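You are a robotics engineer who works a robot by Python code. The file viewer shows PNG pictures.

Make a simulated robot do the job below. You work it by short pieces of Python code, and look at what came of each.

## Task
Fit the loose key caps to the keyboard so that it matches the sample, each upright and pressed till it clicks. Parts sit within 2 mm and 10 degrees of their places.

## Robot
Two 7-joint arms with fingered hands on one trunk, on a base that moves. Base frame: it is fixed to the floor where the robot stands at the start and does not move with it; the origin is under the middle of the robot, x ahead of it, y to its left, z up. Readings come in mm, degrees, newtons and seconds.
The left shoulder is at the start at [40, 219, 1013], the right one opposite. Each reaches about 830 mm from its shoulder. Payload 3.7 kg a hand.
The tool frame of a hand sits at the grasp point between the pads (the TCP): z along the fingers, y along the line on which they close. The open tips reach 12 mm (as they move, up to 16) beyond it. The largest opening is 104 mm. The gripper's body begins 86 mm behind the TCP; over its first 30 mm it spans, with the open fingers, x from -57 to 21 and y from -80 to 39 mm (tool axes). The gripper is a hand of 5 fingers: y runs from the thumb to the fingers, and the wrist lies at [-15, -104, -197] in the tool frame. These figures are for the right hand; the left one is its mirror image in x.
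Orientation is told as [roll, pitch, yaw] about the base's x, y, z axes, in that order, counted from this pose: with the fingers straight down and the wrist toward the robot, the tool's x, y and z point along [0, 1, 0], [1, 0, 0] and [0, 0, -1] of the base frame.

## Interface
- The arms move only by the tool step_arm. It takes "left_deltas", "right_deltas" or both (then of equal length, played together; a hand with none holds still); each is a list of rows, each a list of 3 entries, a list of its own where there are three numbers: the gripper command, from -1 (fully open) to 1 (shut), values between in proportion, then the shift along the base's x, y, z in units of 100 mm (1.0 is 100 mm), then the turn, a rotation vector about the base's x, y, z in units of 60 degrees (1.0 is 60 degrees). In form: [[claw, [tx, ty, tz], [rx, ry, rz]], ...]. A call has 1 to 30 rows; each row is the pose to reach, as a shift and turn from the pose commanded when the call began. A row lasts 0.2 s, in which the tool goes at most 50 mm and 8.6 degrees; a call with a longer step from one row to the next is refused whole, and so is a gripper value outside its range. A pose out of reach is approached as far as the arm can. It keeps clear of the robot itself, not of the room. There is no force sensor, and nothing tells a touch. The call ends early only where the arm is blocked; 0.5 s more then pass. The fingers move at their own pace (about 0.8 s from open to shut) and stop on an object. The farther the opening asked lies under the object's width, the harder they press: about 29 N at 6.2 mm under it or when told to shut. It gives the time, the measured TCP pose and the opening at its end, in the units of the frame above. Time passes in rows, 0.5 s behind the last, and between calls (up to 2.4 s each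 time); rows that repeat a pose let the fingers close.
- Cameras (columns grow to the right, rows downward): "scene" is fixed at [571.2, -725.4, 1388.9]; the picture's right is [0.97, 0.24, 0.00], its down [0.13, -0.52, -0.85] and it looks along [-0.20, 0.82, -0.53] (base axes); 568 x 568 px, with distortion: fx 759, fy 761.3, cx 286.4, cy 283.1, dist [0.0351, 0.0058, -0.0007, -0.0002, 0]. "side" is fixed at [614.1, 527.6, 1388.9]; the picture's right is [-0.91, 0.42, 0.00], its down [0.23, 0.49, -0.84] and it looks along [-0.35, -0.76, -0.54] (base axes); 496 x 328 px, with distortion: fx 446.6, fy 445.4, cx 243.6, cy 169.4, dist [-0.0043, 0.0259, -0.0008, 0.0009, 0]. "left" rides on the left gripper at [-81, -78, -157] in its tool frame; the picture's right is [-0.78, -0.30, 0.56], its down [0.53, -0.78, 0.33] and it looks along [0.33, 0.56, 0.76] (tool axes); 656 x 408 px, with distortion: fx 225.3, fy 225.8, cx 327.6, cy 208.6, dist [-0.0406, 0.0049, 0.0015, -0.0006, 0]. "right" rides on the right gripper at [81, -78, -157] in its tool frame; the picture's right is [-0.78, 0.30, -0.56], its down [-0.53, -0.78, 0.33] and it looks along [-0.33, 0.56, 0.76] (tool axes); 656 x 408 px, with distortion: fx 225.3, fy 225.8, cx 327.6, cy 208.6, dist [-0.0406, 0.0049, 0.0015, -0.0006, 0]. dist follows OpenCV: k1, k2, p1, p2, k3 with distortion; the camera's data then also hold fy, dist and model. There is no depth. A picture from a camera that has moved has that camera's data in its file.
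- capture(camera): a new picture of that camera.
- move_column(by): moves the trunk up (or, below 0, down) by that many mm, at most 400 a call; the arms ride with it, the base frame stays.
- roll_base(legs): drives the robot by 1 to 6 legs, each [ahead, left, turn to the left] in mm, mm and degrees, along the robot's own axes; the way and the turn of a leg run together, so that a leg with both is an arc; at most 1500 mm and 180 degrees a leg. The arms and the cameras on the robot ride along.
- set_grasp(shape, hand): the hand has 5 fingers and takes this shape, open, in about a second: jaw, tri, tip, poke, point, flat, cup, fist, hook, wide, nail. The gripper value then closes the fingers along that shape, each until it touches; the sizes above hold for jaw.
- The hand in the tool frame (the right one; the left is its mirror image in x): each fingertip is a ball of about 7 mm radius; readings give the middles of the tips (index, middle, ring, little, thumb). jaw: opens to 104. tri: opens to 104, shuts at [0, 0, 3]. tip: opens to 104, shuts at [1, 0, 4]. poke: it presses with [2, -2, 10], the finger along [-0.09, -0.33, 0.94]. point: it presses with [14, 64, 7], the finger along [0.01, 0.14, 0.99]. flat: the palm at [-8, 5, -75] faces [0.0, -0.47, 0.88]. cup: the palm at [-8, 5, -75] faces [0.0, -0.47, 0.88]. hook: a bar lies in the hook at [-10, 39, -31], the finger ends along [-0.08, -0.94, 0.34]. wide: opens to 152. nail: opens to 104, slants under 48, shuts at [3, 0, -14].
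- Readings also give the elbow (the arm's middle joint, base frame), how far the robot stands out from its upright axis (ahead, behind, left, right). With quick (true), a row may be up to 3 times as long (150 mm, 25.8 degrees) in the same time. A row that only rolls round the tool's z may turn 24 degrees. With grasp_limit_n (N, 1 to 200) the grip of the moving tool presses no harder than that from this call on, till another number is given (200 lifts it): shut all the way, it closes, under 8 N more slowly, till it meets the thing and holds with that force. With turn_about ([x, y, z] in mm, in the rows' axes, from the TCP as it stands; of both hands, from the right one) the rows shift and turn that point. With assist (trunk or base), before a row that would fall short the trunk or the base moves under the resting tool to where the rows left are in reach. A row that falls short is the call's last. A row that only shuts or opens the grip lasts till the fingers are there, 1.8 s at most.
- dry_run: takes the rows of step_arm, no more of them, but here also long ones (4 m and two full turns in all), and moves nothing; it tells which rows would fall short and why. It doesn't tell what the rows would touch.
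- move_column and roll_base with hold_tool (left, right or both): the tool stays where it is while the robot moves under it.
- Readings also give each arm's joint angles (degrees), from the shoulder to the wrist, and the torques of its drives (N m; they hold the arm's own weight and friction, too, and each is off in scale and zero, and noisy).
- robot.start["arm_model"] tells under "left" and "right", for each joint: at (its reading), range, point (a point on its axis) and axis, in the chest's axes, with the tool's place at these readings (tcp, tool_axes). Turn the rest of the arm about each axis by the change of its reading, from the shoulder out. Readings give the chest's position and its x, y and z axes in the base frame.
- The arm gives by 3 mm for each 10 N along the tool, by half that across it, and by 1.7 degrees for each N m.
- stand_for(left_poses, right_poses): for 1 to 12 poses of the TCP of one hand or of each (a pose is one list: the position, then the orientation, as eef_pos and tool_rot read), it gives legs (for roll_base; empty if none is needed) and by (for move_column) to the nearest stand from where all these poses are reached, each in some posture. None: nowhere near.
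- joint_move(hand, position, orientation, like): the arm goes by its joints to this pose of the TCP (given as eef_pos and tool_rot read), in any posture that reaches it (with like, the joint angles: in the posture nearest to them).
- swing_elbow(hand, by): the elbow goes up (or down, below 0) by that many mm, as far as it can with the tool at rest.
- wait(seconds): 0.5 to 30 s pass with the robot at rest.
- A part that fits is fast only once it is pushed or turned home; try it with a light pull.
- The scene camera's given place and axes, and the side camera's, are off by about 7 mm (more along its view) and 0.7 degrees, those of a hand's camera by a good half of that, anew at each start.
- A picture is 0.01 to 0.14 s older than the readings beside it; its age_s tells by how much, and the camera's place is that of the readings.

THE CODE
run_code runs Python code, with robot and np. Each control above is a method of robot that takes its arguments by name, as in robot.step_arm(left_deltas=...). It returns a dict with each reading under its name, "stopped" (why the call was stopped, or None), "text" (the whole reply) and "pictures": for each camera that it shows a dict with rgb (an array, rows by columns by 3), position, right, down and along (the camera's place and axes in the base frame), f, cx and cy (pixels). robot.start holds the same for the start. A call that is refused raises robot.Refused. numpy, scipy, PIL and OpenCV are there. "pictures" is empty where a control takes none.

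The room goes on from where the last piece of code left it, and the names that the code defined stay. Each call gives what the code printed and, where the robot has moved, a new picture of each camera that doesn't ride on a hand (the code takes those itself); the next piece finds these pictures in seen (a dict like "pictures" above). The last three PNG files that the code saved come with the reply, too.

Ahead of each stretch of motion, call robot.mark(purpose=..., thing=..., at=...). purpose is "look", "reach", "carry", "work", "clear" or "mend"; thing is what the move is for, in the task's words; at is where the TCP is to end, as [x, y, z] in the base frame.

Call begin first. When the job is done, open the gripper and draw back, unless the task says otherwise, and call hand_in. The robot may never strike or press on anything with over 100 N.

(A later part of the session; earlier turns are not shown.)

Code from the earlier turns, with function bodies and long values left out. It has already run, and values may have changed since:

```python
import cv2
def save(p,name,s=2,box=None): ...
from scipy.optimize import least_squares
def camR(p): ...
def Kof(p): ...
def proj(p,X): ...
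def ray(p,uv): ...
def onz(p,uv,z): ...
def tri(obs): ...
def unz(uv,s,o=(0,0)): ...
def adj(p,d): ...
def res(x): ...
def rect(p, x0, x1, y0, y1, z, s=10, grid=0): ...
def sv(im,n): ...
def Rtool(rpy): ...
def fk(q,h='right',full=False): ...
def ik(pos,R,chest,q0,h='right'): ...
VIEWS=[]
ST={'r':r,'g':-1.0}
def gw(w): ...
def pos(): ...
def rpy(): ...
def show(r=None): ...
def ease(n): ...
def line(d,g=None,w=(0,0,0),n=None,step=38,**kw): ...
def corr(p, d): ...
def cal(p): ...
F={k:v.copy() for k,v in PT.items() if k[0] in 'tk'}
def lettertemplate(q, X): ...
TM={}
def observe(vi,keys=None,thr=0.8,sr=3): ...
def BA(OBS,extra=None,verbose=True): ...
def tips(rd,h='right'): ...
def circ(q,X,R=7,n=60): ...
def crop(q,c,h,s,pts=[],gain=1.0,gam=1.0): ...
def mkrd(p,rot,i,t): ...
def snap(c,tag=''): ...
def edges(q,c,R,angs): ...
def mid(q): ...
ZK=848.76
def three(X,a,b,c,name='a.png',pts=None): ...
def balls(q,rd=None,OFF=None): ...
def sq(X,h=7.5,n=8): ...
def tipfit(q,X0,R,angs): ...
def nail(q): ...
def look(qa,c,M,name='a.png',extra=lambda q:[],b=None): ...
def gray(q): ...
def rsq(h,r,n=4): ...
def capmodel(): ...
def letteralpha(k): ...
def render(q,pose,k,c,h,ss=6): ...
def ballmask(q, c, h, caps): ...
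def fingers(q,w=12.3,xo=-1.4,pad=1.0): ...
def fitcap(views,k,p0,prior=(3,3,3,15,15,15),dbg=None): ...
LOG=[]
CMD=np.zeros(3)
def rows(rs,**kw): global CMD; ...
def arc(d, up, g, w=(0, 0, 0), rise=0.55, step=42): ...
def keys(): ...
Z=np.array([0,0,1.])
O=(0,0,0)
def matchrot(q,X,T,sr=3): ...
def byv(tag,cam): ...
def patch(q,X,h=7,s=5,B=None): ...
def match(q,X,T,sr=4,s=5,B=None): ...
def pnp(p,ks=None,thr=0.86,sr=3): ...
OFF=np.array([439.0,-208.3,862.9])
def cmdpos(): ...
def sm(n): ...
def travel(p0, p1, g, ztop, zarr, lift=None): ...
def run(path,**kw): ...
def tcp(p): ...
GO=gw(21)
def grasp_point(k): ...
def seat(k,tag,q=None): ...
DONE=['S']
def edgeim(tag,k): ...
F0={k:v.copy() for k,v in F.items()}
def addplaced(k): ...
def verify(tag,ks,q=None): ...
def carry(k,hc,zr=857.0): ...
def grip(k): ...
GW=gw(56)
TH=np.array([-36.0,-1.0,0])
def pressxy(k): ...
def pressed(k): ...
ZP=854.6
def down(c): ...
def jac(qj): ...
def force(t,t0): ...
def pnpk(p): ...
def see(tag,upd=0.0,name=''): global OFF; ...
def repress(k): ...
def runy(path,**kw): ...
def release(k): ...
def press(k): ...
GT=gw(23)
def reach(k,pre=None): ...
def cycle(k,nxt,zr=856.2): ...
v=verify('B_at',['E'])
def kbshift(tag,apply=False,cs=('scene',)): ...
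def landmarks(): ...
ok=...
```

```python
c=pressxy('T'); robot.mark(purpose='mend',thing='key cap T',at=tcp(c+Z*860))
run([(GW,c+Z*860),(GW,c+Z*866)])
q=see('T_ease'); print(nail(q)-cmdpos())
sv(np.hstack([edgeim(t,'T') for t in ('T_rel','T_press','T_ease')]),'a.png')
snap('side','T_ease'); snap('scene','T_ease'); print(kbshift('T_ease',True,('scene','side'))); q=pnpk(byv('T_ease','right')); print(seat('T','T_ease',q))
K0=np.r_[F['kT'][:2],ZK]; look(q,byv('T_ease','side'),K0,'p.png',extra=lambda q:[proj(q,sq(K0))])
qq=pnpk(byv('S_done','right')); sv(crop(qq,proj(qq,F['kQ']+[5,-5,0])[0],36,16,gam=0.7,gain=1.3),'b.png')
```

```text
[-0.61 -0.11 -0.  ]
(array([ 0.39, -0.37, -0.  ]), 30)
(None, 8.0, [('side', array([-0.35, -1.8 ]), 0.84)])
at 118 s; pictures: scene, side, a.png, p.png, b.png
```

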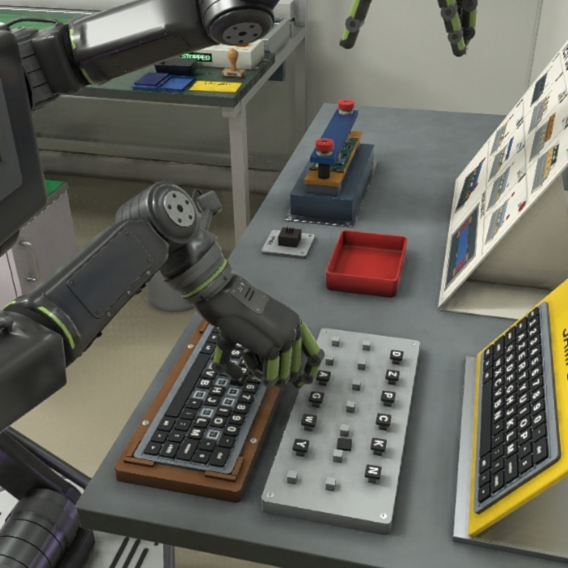

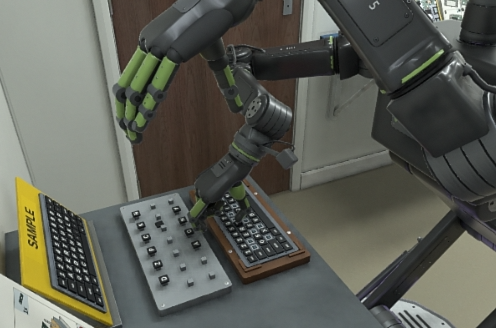

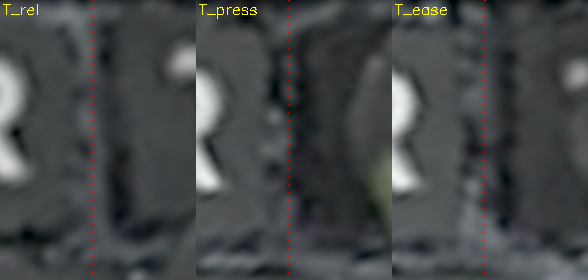

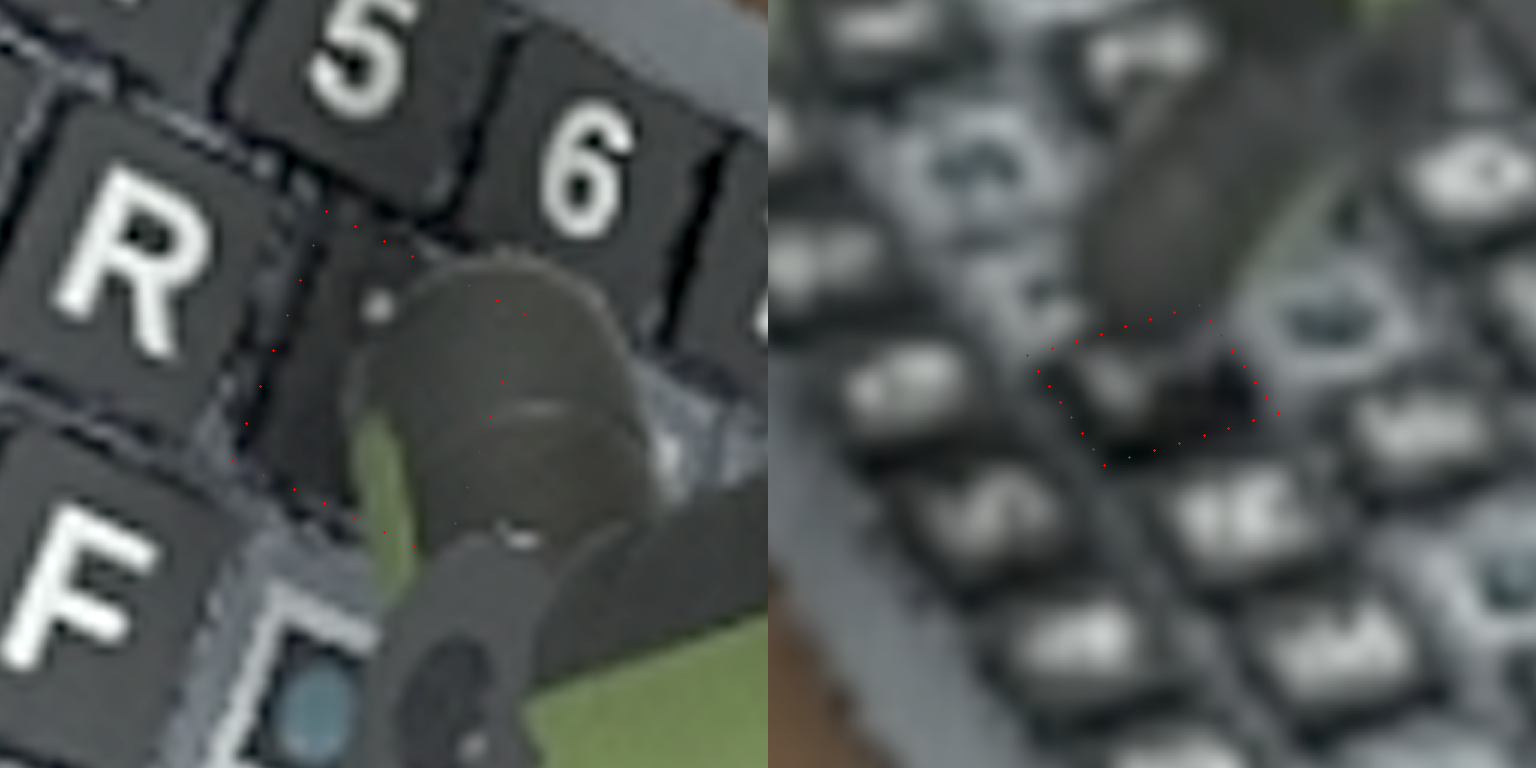

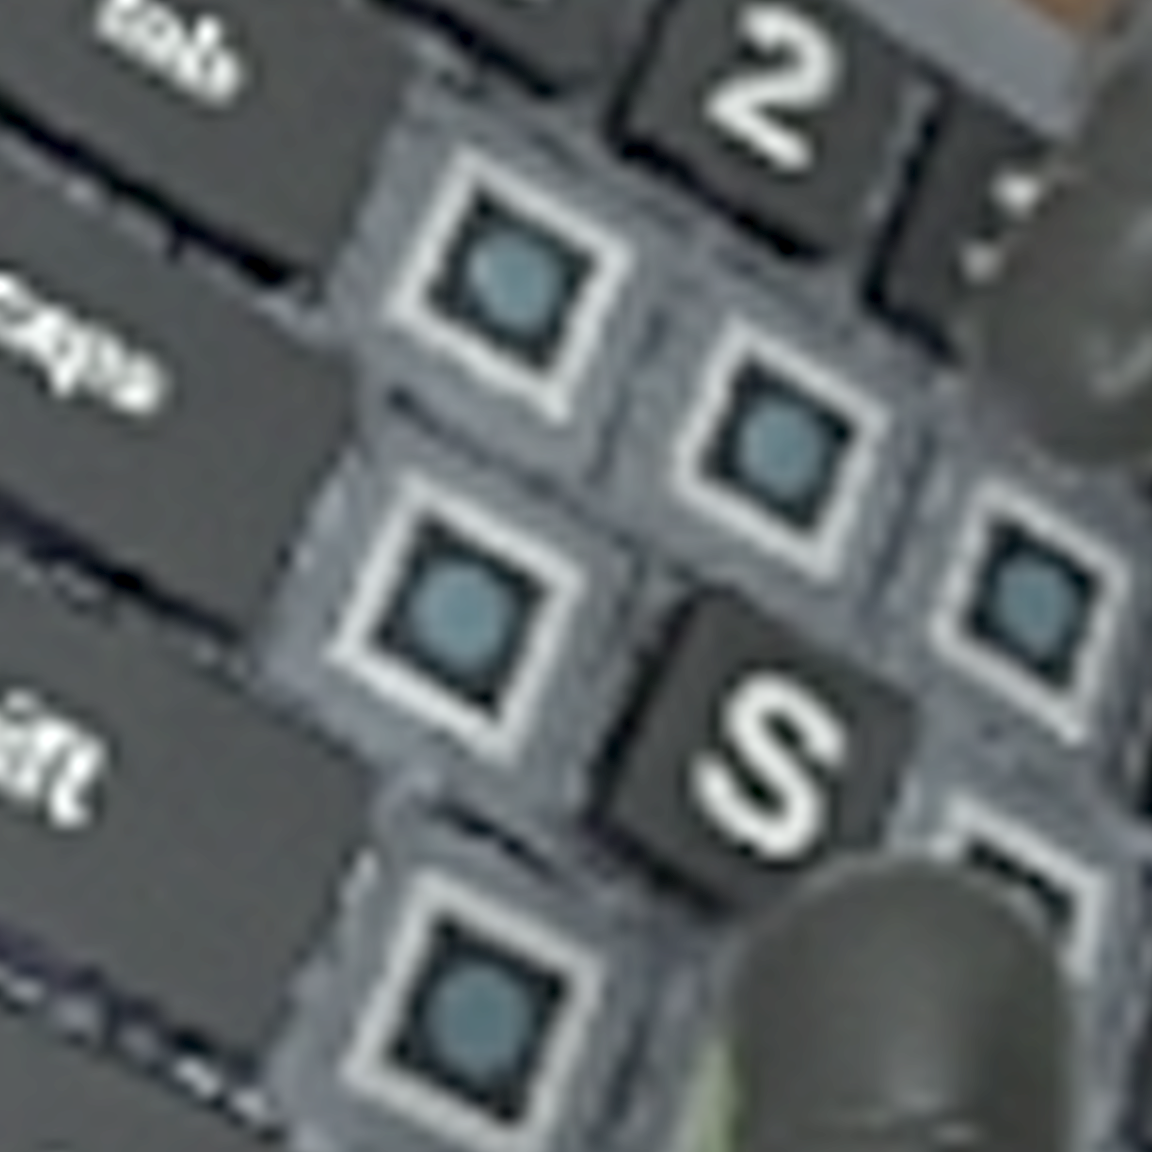

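```python
def pressxy(k): return np.r_[F['k'+k][:2]-TH[:2]+[0.7,0.2],0]
DR=np.array([0.2,-0.8,0])
def down(c): return [(GW,c+Z*864.5),(GW,c+Z*861),(GW,c+0.5*DR+Z*857.6),(GW,c+DR+Z*ZP)]
run(down(pressxy('T'))); q=pressed('T')
sv(np.hstack([edgeim(t,'T') for t in ('T_ease','T_press')]),'a.png')
```

```text
T press: give [-0.44  1.45  5.85] z 860.45 w 55.3 [0.0, 34.7, -8.1] [-0.2, -36.1, -9.9] thumb [ 0.43 -0.26  8.58] t 119.0 stop None
at 119 s; pictures: scene, side, p.png, a.png
```

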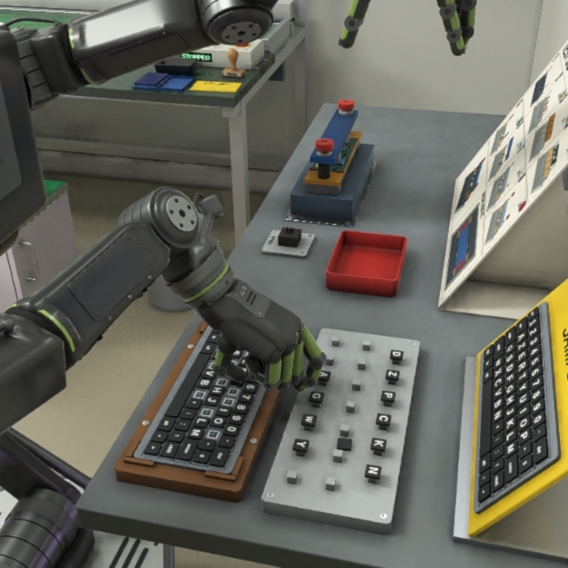

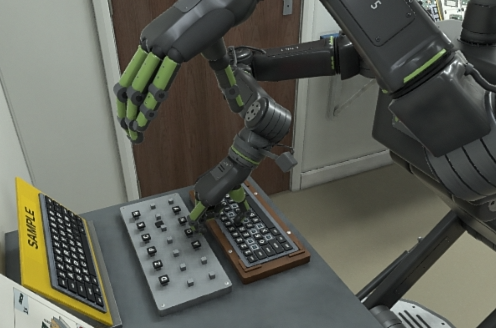

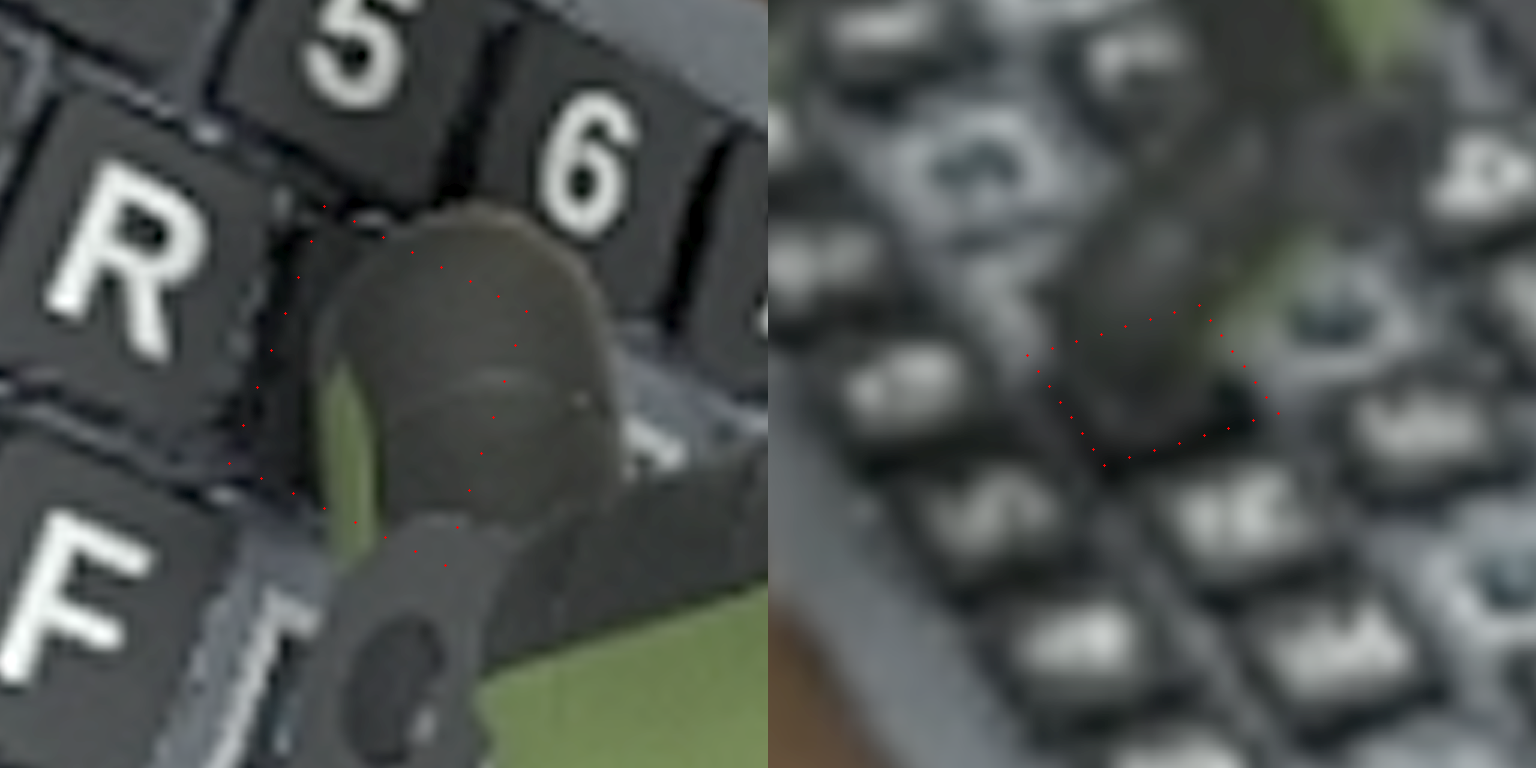

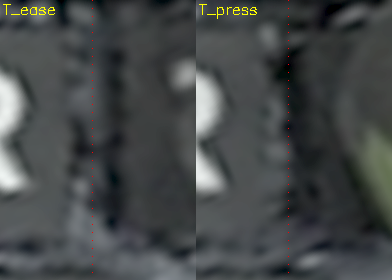

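```python
p0=cmdpos(); robot.mark(purpose='clear',thing='key cap T',at=tcp(np.r_[p0[:2],875]))
run([(GW,np.r_[p0[:2],863]),(GW,np.r_[p0[:2],875])])
snap('side','T_up'); snap('scene','T_up'); print(kbshift('T_up',True,('scene','side'))); q=see('T_up'); print(seat('T','T_up',q))
look(q,byv('T_up','side'),K0,'p.png',extra=lambda q:[proj(q,sq(K0))])
sv(np.hstack([edgeim(t,'T') for t in ('T_ease','T_press','T_up')]),'a.png')
```

```text
(array([ 0.39, -0.37, -0.  ]), 32)
(array([ 0.04,  0.13, -0.07]), 0.7, [('hand', array([0.04, 0.08]), 0.7, 0.98), ('side', array([0.18, 0.36]), 0.94), ('scene', array([-0.03,  0.13]), 0.9)])
at 120 s; pictures: scene, side, p.png, a.png
```

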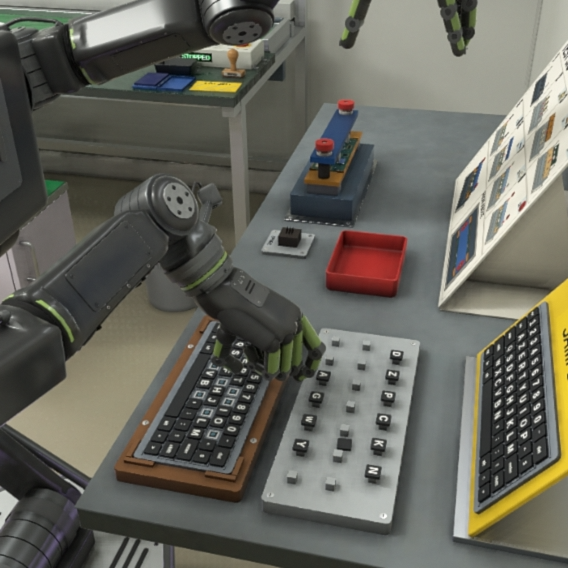

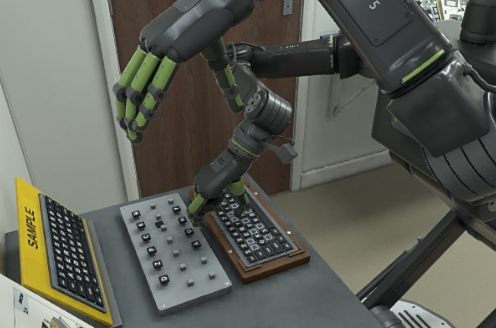

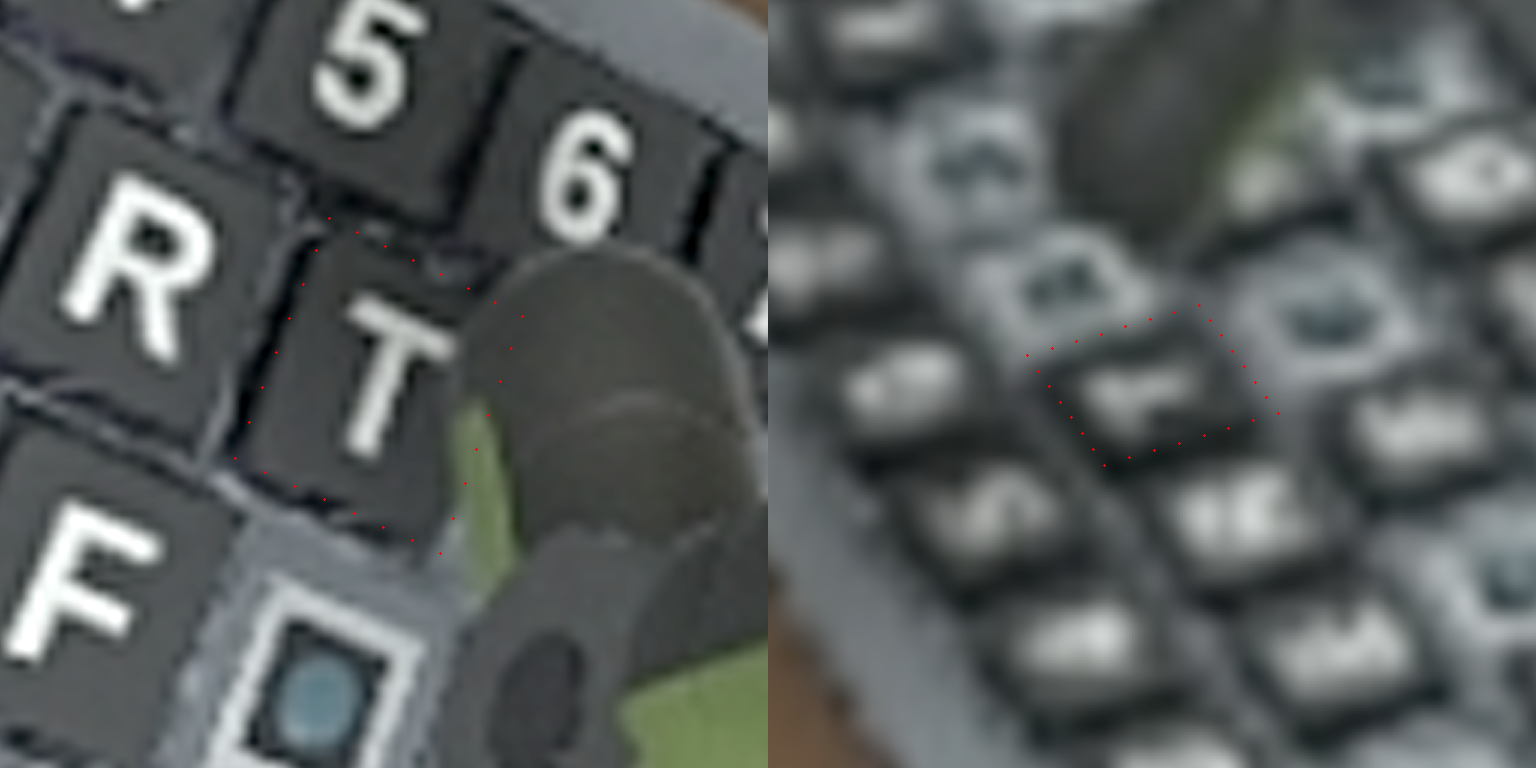

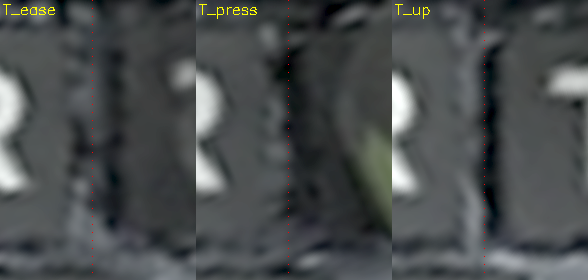

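```python
def press(k):
    c=pressxy(k); p0=cmdpos(); robot.mark(purpose='work',thing='key cap '+k,at=tcp(c+Z*860))
    d=c-np.r_[p0[:2],0]; b=np.r_[p0[:2],0]; y=ST['yaw']; y=float(np.clip(1.7*y,-10,10)) if abs(y)>3 else 0
    dn=[(GW,c+Z*864.5,y),(GW,c+Z*861.5,y),(GW,c+Z*860.3,0.5*y),(GW,c+0.4*DR+Z*858,0.1*y),(GW,c+DR+Z*ZP,0)] if y else down(c)
    runy([(GO,b+Z*863),(GW,b+0.35*d+Z*872,0.3*y),(GW,b+0.8*d+Z*874,0.7*y),(GW,c+Z*870,y)]+dn,grasp_limit_n=20)
    q=pressed(k)
    for it in range(2):
        if nail(q)[2]<860.3: return True
        p0=cmdpos(); run([(GW,np.r_[p0[:2],863]),(GW,np.r_[p0[:2],874])])
        t=k+'_up'; snap('side',t); snap('scene',t); kbshift(t,True,('scene','side')); q=see(t); d,an,info=seat(k,t,q); print('  up:',d,an,info)
        if d is None: return False
        if d[2]<0.45: return True
        if it==1: return False
        c=pressxy(k); robot.mark(purpose='mend',thing='key cap '+k,at=tcp(c+Z*860)); run(down(c)); q=pressed(k)
def reach(k,pre=None):
    tg=grasp_point(k); robot.mark(purpose='reach',thing='key cap '+k,at=tcp(tg)); p0=cmdpos()
    path=([(GW,np.r_[p0[:2],863]),(GT,np.r_[p0[:2],872])] if p0[2]<870 else [])+travel(np.r_[p0[:2],872],tg,GT,873,866)
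    run(path)
    q=see(k+'_at',0.3); X,an,s_=matchrot(q,F['t'+k],TM['t'+k]); e=nail(q)-tg
    print(k,'at: n',q['n'],q['rms'],'err',e,'cap moved',None if X is None else (X-F['t'+k])[:2],an,s_,'w',ST['r']['right_width'],'stop',ST['r']['stopped'])
    ok=X is not None and s_>0.85 and np.abs(X-F['t'+k]).max()<1 and ST['r']['stopped'] is None
    if ok and (abs(e[0])>1.5 or abs(e[1])>1.5 or abs(e[2])>0.9):
        rows([(GT,-0.8*e,O)]); q=see(k+'_at'); print(' corrected',nail(q)-tg)
    return q,ok
def series(ks):
    for a,b in zip(ks[:-1],ks[1:]):
        landmarks()
        if not cycle(a,b): print('stopped at',a); return False
    return True
landmarks(); q,ok=reach('A')
if ok: print(series(['A','G','W']))
```

```text
A at: n 38 0.063 err [ 0.35  0.46 -0.61] cap moved [-0.05  0.01] -0.0 0.992 w 21.7 stop None
A grip: w 9.2 hc [-1.55 -0.04 -3.69] rot [-3.14 -1.52 -0.53] fit 0.63
A low: n 12 0.057 err [-0.04 -0.34  0.23] slip [-0.46 -0.06  0.  ] yaw 0.4 w 8.4 stop None
A released: [-0.11  0.64  1.73] [('hand', array([ 0.81, -0.34]), -3.7, 0.985), ('side', array([-0.98, -0.96]), 0.94)]
A press: give [-0.86  1.18  6.39] z 860.99 w 55.3 [0.1, 34.8, -7.6] [0.6, -36.3, -10.1] thumb [-0.12  0.51  9.52] t 128.2 stop None
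  up: [-0.34  0.41  1.22] 4.4 [('hand', array([ 0.  , -0.03]), 4.4, 0.925), ('side', array([-1.27, -1.03]), 0.94), ('scene', array([-0.62,  1.75]), 0.87)]
A press: give [-1.21  1.13  6.59] z 861.19 w 55.4 [0.1, 34.8, -7.6] [-0.1, -34.8, -10.5] thumb [ 1.01 -0.15 10.03] t 130.2 stop None
  up: [-0.28  0.3   1.24] 3.5 [('hand', array([ 0.11, -0.23]), 3.5, 0.961), ('side', array([-1.31, -1.07]), 0.95), ('scene', array([-0.51,  1.65]), 0.87)]
NO CLICK?
stopped at A
False
at 131 s; pictures: scene, side, h.png, r.png, p.png
```

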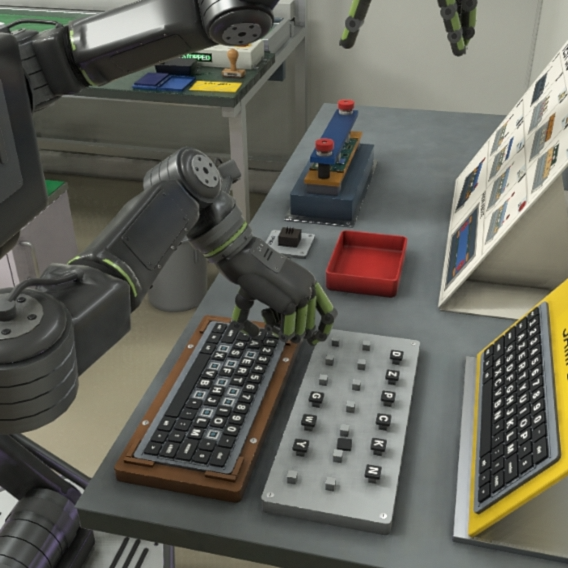

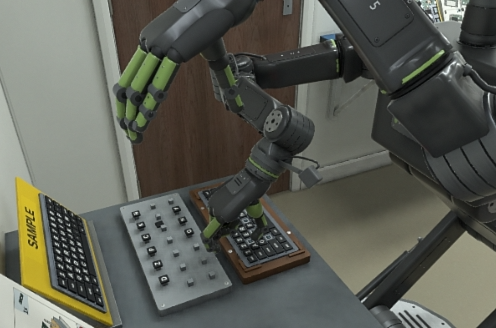

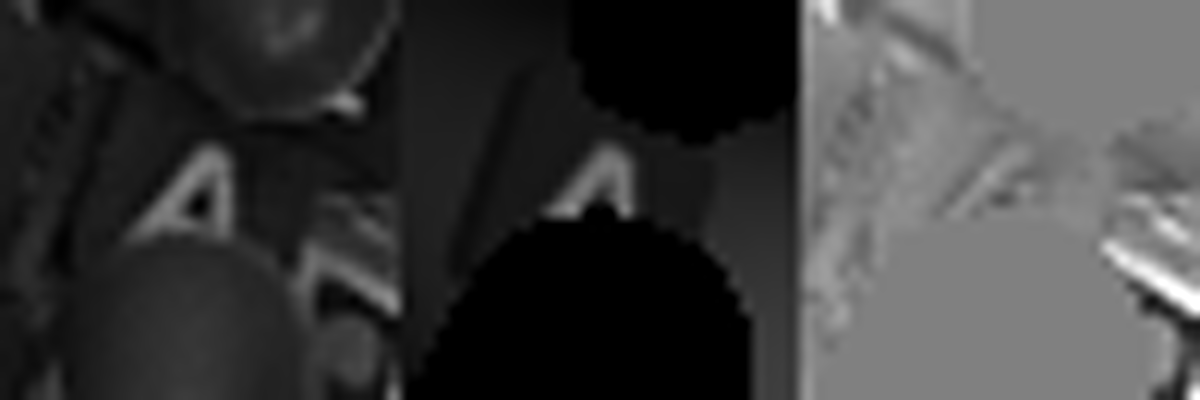

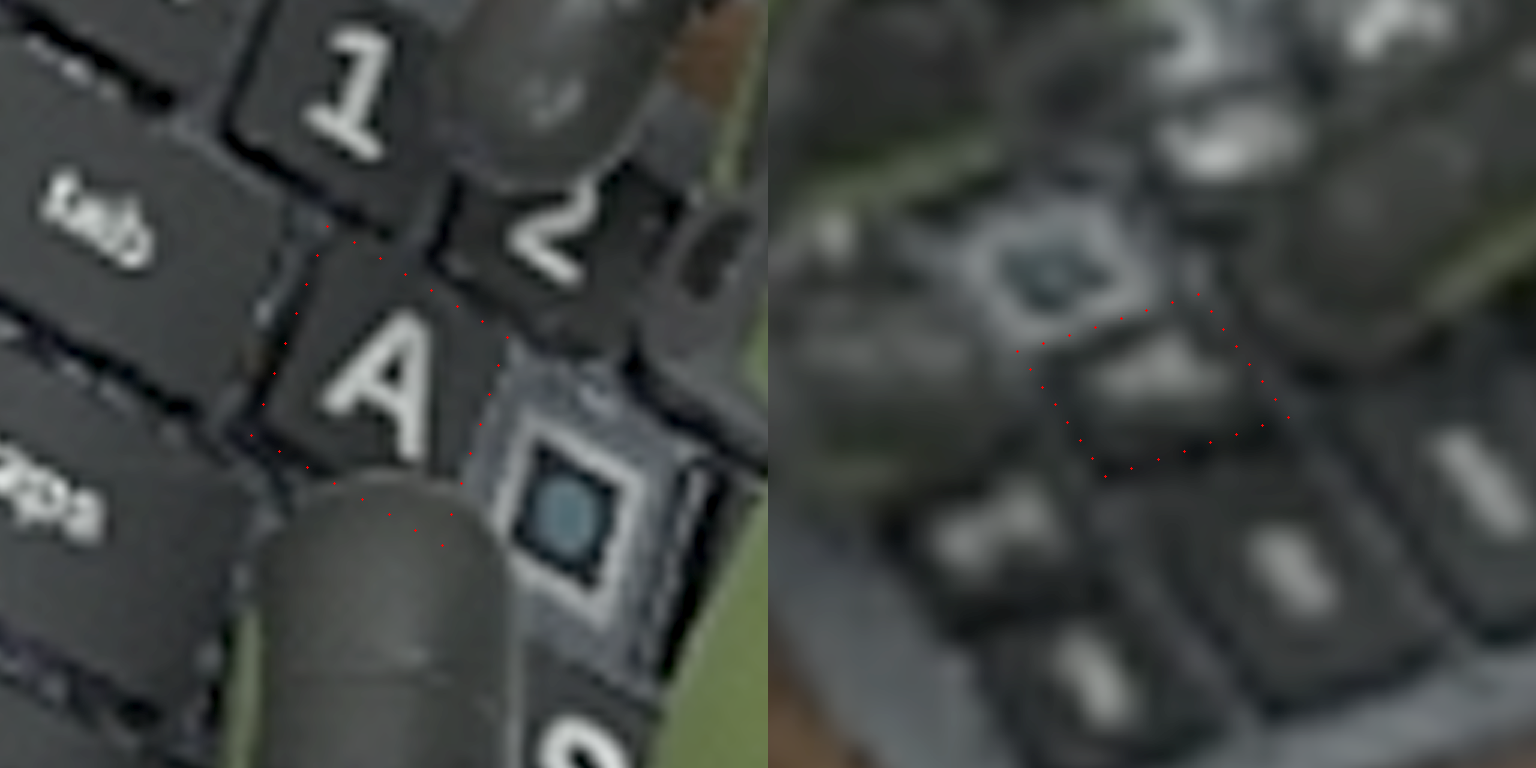

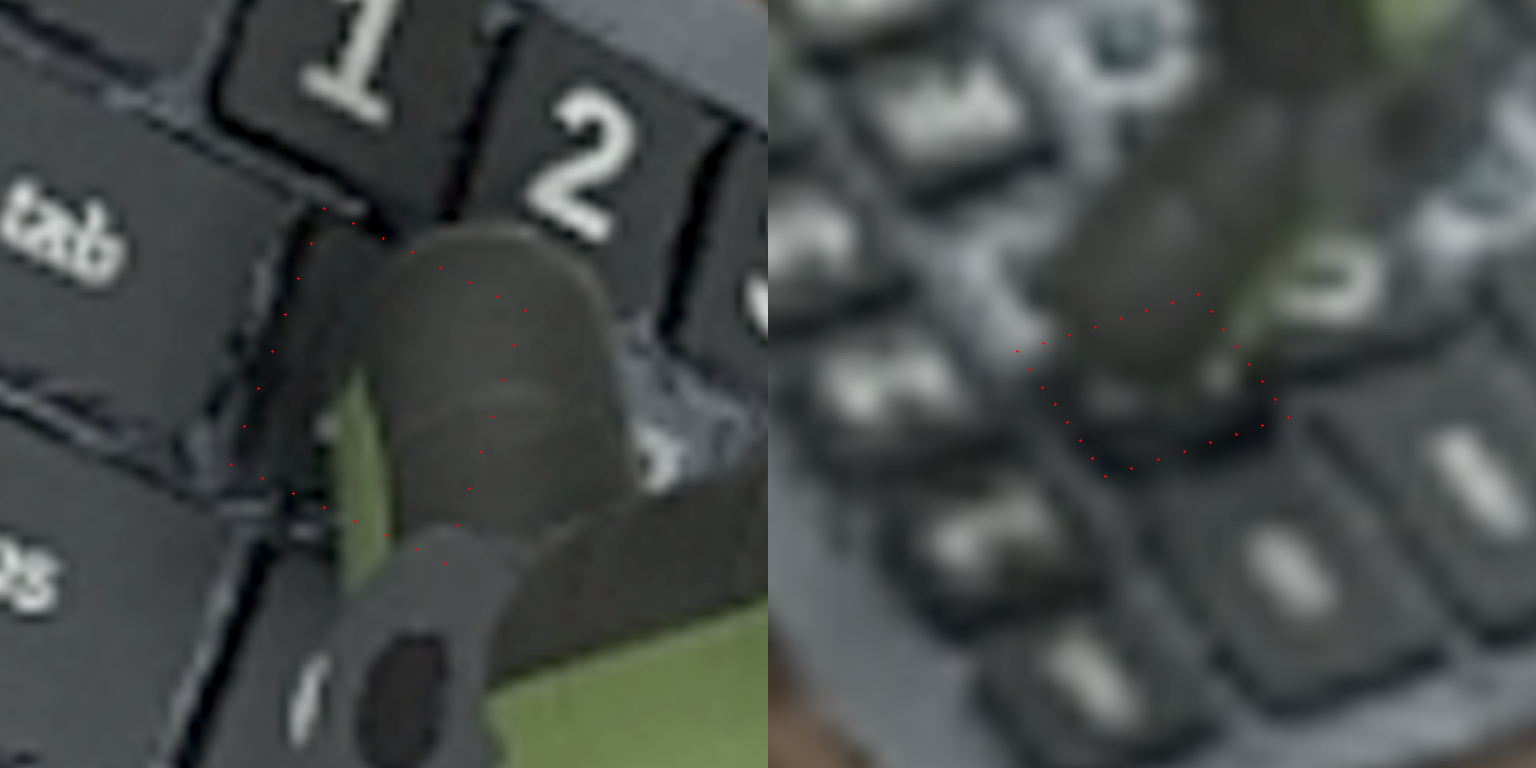

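```python
def steer(c,off,yaw):
    off=np.array(off[:2],float); n=np.linalg.norm(off)
    dr=np.r_[-off/n*min(2*n+0.3,1.3),0] if n>0.15 else np.zeros(3); y=float(np.clip(1.1*yaw,-8,8)) if abs(yaw)>1.5 else 0.
    c=c-0.5*dr
    return c,y,[(GW,c+Z*864.5,y),(GW,c+Z*861.3,y),(GW,c+0.5*dr+Z*860.2,0.4*y),(GW,c+dr+0.4*DR+Z*858,0),(GW,c+dr+DR+Z*ZP,0)]
def again(k,d,an):
    c,y,dn=steer(pressxy(k),d,an); robot.mark(purpose='mend',thing='key cap '+k,at=tcp(c+Z*860))
    runy([(GW,c+Z*869,0.7*y)]+dn); return pressed(k)
def upcheck(k):
    p0=cmdpos(); run([(GW,np.r_[p0[:2],863]),(GW,np.r_[p0[:2],874])])
    t=k+'_up'; snap('side',t); snap('scene',t); kbshift(t,True,('scene','side')); q=see(t); d,an,info=seat(k,t,q); print('  up:',d,an,info); return d,an
q=again('A',(-0.28,0.3),3.5)
if nail(q)[2]>860.3: upcheck('A')
```

```text
A press: give [-1.3   0.83  6.44] z 861.04 w 55.3 [0.1, 34.8, -7.6] [-0.2, -35.8, -10.3] thumb [ 0.26 -1.2   9.57] t 132.5 stop None
  up: [-0.31  0.35  1.24] 4.0 [('hand', array([ 0.05, -0.17]), 4.0, 0.978), ('side', array([-1.29, -1.03]), 0.94), ('scene', array([-0.55,  1.72]), 0.86)]
at 133 s; pictures: scene, side, p.png
```

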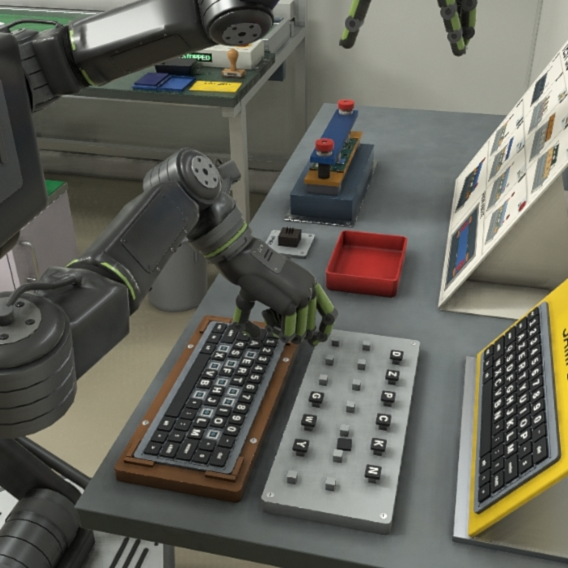

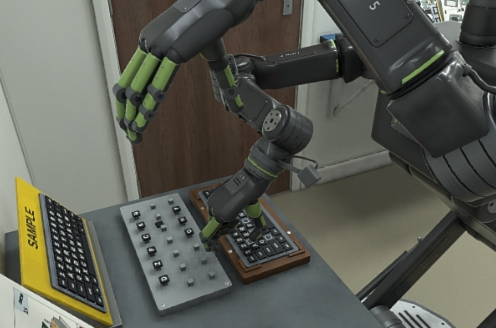

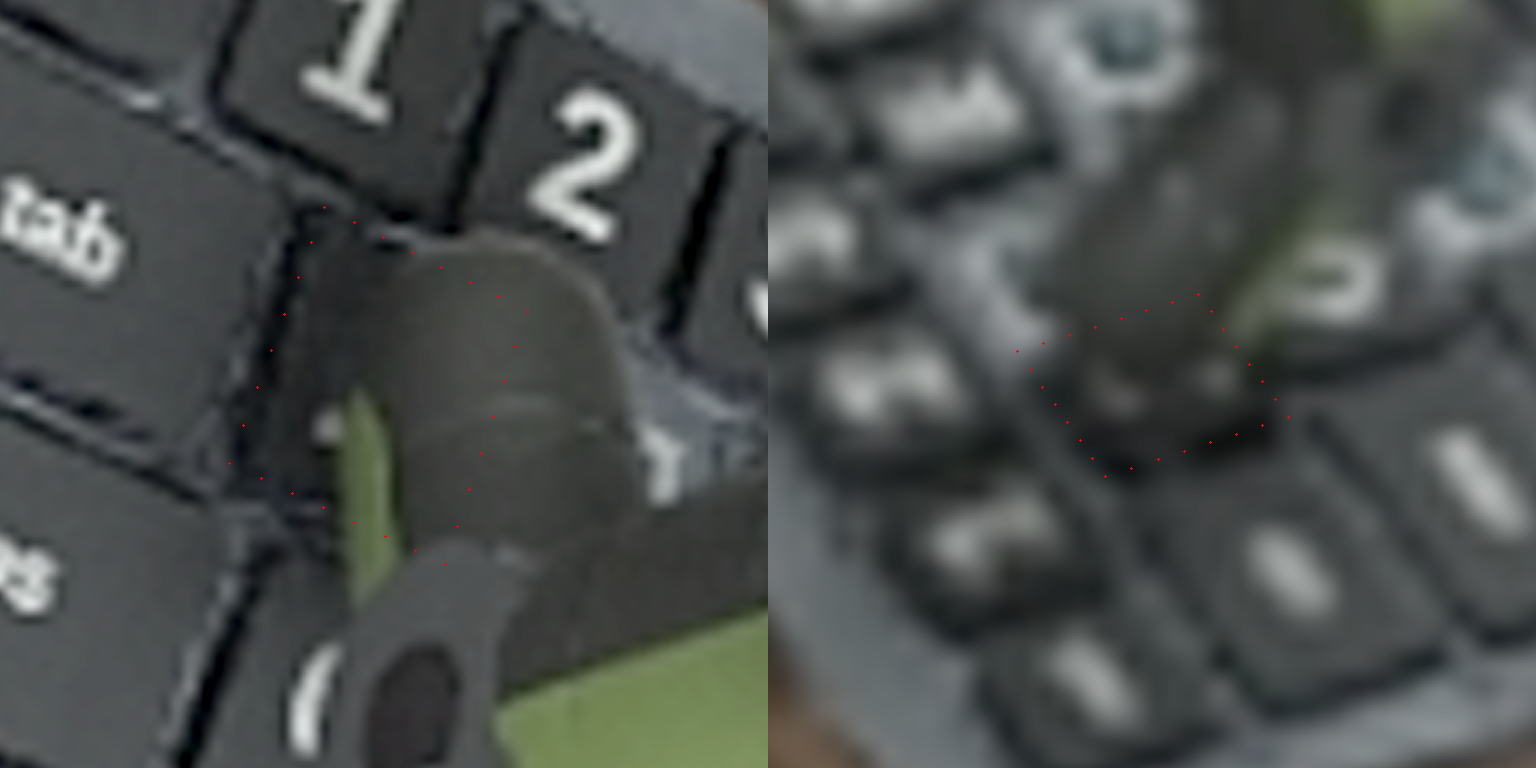

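```python
def cellim(v,k,z=None,s=14):
    q=pnpk(v); c=F['k'+k]; im=rect(q,c[0]-12,c[0]+12,c[1]-4,c[1]+12,z or ZK,s)
    im=(255*(np.clip(im*1.6,0,255)/255.)**0.6).astype(np.uint8)
    im[::8,int((12-7.4)*s)]=(255,0,0); im[int((12-7.4)*s),::8]=(255,0,0); im[int((12+7.4)*s),::8]=(255,0,0); cv2.putText(im,v['tag'],(2,14),0,0.5,(255,255,0),1); return im
VA=[v for v in VIEWS if v['cam']=='right' and v['tag'] in('A_rel','A_press','A_up')]
VT=[v for v in VIEWS if v['cam']=='right' and v['tag'] in('T_rel','T_press','T_ease','T_up')]
VM=[v for v in VIEWS if v['cam']=='right' and v['tag'] in('M_rel','M_press')]
sv(np.vstack([np.hstack([cellim(v,'A') for v in VA]),np.hstack([cellim(v,'T') for v in VT]+[cellim(v,'M') for v in VM])]),'a.png')
for v in VIEWS:
    if v['cam']=='right' and v['tag'] in('A_press','T_press','M_press','B_press','E_press'): print(v['tag'],force(v,byv(v['tag'][0]+'_rel','right')),v['rd']['right_tool_rot'])
```

```text
E_press [-0.19 -0.02 -0.51] [0.0, 0.1, 0.0]
E_press [-2.34 -0.65 10.39] [0.2, 0.3, 0.0]
E_press [-2.31 -0.38  9.24] [0.1, 0.3, 0.0]
B_press [-1.72  0.22 10.66] [0.2, 0.1, 0.2]
M_press [-2.48 -1.02  8.92] [0.1, 0.2, 0.2]
T_press [-4.69 -0.67 10.76] [0.4, 0.3, 0.4]
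T_press [-3.52  0.53  8.35] [0.5, 0.3, 0.3]
A_press [-4.38 -0.53 11.74] [0.3, 0.6, 0.0]
A_press [-3.74 -0.42 10.32] [0.2, 0.5, -0.1]
A_press [-4.93 -1.4  10.57] [0.4, 0.3, 0.2]
at 133 s; pictures: a.png
```

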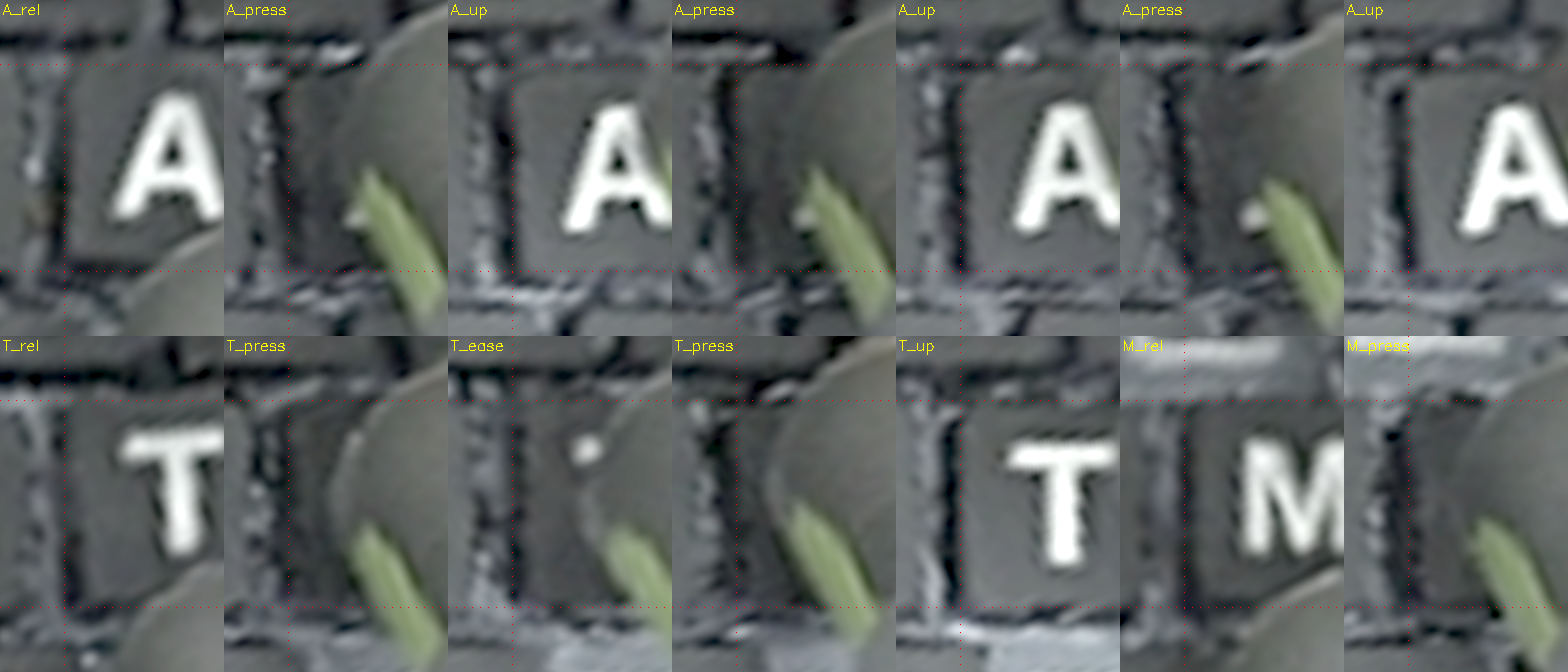

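```python
DR=np.array([-2.0,-0.4,0])
def pressxy(k): return np.r_[F['k'+k][:2]-TH[:2]+[0.7,0.4],0]
def steer(c,off,yaw):
    off=np.array(off[:2],float); dr=np.r_[np.clip(-1.2*off,-0.6,0.6),0]; y=float(np.clip(1.0*yaw,-7,7)) if abs(yaw)>2 else 0.
    c=c-0.5*dr
    return c,y,[(GW,c+Z*864.5,y),(GW,c+0.1*DR+Z*861.3,y),(GW,c+0.7*dr+0.3*DR+Z*860,0.3*y),(GW,c+dr+0.6*DR+Z*857.6,0),(GW,c+dr+DR+Z*ZP,0)]
q=again('A',(-0.3,0.35),4.0); print(force(q,byv('A_rel','right')))
if nail(q)[2]>860.3: upcheck('A')
```

```text
A press: give [0.7  1.18 5.85] z 860.45 w 55.2 [0.1, 34.8, -7.6] [-0.2, -36.0, -10.0] thumb [-0.37  0.16  8.62] t 135.2 stop None
[-0.79  0.55  8.97]
  up: [ 0.1   0.18 -0.12] 4.4 [('hand', array([0.07, 0.14]), 4.4, 0.977), ('side', array([0.15, 0.4 ]), 0.96), ('scene', array([0.17, 0.05]), 0.86)]
at 136 s; pictures: scene, side, p.png
```

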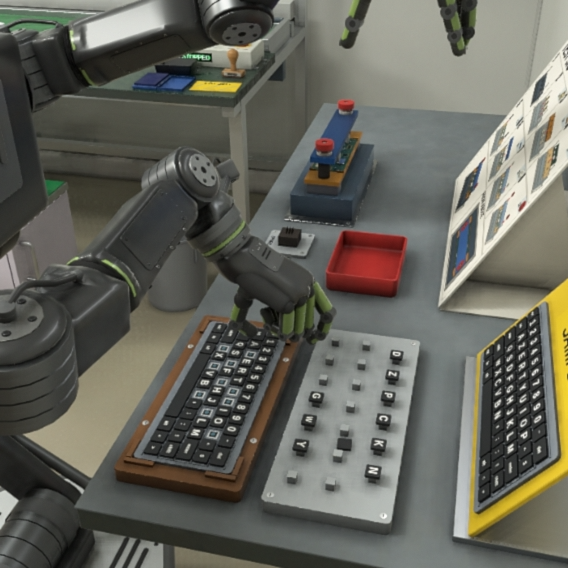

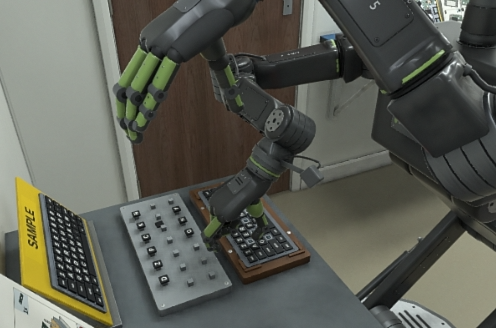

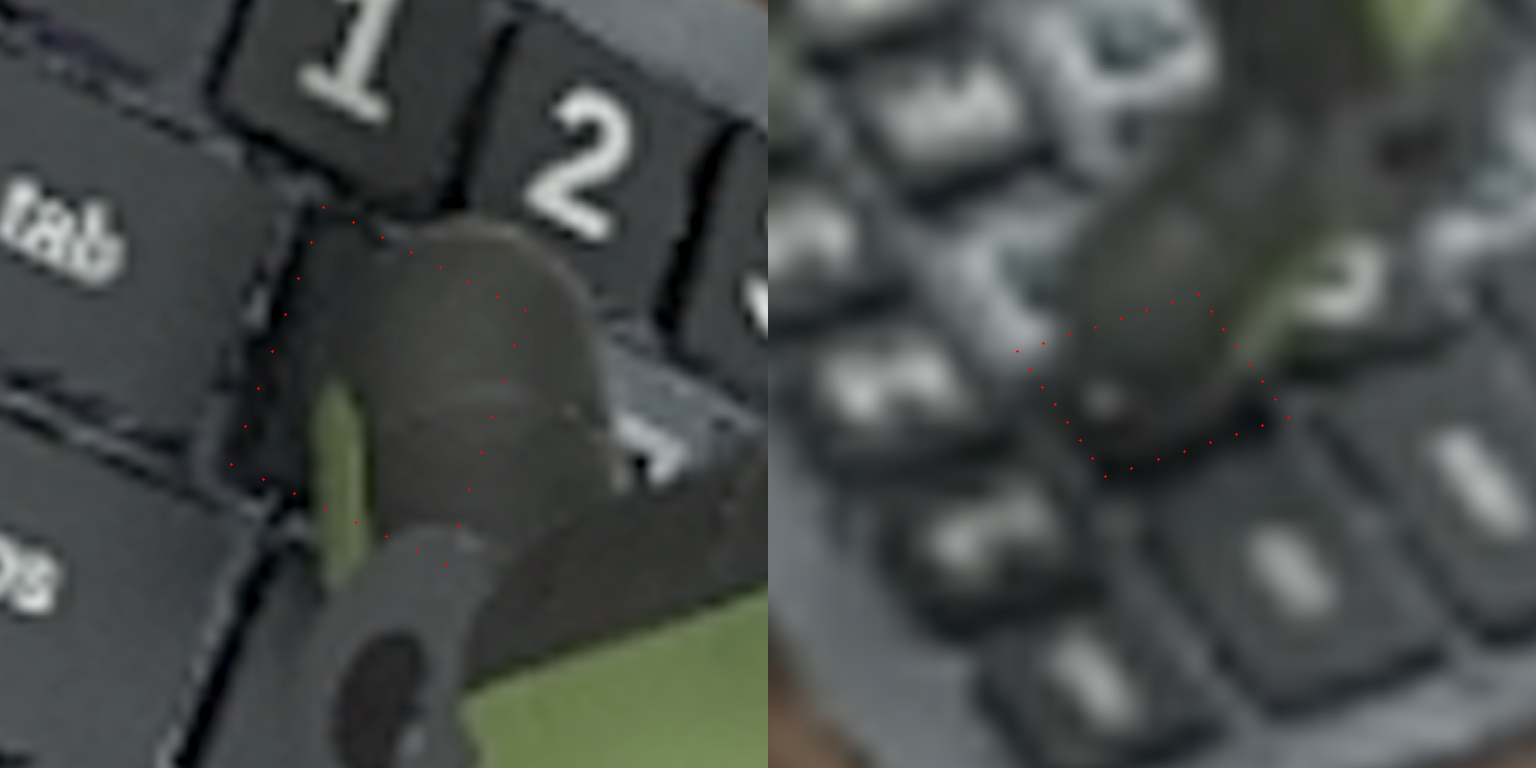

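```python
def release(k):
    robot.mark(purpose='carry',thing='key cap '+k,at=tcp(cmdpos()))
    rows([(GO,O,O)]); q=see(k+'_rel'); c=snap('side',k+'_rel'); snap('scene',k+'_rel')
    d,an,info=seat(k,k+'_rel',q); print(k,'released:',d,info); ST['yaw']=an
    K0=np.r_[F['k'+k][:2],ZK]; look(q,c,K0,'r.png',extra=lambda q:[proj(q,sq(K0))])
    h=info[0] if info and info[0][0]=='hand' else None
    if h is not None: ST['off']=h[1]-[0.55,-0.6]
    return q,(h is not None and np.abs(ST['off']).max()<0.9 and abs(an)<7.9)
def press(k):
    c,y,dn=steer(pressxy(k),ST['off'],ST['yaw']); p0=cmdpos(); robot.mark(purpose='work',thing='key cap '+k,at=tcp(c+Z*860))
    d=c-np.r_[p0[:2],0]; b=np.r_[p0[:2],0]
    runy([(GO,b+Z*863),(GW,b+0.35*d+Z*872,0.3*y),(GW,b+0.8*d+Z*874,0.7*y),(GW,c+Z*870,y)]+dn,grasp_limit_n=20)
    q=pressed(k); print('  force',force(q,byv(k+'_rel','right')))
    if nail(q)[2]<860.5: return True
    d,an=upcheck(k)
    if d is None: return False
    if d[2]<0.45: return True
    q=again(k,d,an or 0); print('  force',force(q,byv(k+'_rel','right')))
    if nail(q)[2]<860.5: return True
    d,an=upcheck(k); return d is not None and d[2]<0.45
landmarks(); q,ok=reach('G')
if ok: print(series(['G','W','Y']))
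```

```text
G at: n 37 0.058 err [ 0.82 -0.42 -0.07] cap moved [-0.04  0.01] -2.6 0.968 w 20.8 stop None
G grip: w 9.0 hc [-0.89  0.9  -4.08] rot [-1.65  2.91 -0.26] fit 0.77
G low: n 27 0.054 err [ 0.24 -0.05  0.1 ] slip [0.38 0.98 0.  ] yaw 1.8 w 9.0 stop None
G released: [ 0.46 -0.14  0.9 ] [('hand', array([ 0.97, -0.68]), 0.2, 0.988), ('side', array([-0.02, -1.06]), 0.87)]
G press: give [0.69 0.38 5.56] z 860.16 w 55.2 [-0.6, 34.8, -8.2] [-1.5, -35.0, -10.4] thumb [ 0.16 -1.7   8.66] t 144.1 stop None
  force [-0.43 -0.45  7.48]
W at: n 32 0.046 err [-0.58  0.66 -0.37] cap moved [ 0.   -0.03] -0.4 0.988 w 24.0 stop None
  keyboard [-0.05 -0.22  0.04] 37
  seat G [ 0.06 -0.07  0.12] [('side', array([-0.06, -0.23]), 0.95), ('scene', array([0.07, 0.04]), 0.89)]
  home: {'G': True}
W grip: w 9.3 hc [-1.63 -0.74 -4.43] rot [ 3.07 -3.79  0.61] fit 0.76
W low: n 11 0.071 err [-1.18  0.85  0.75] slip [-0.41  0.55 -0.01] yaw 2.1 w 8.5 stop None
W low: n 11 0.053 err [-0.1  -0.25 -0.47] slip [-0.78  0.48 -0.01] yaw 2.5 w 8.0 stop None
W released: [0.06 0.01 1.25] [('hand', array([ 0.8 , -0.87]), -0.5, 0.976), ('side', array([-0.65, -1.01]), 0.94)]
W press: give [1.5  0.2  5.32] z 859.92 w 55.2 [-0.5, 34.6, -7.4] [-0.8, -35.2, -9.8] thumb [ 0.87 -1.06  7.82] t 153.7 stop None
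  force [-0.27 -0.25  8.96]
Y at: n 24 0.039 err [-0.15  0.01 -0.7 ] cap moved [ 0.02 -0.  ] 0.1 0.991 w 22.1 stop None
  keyboard [-0.27 -0.06  0.13] 30
  seat W None [('side', array([0.05, 0.04]), 0.94)]
  home: {'W': True}
True
at 156 s; pictures: scene, side, h.png, r.png, p.png
```

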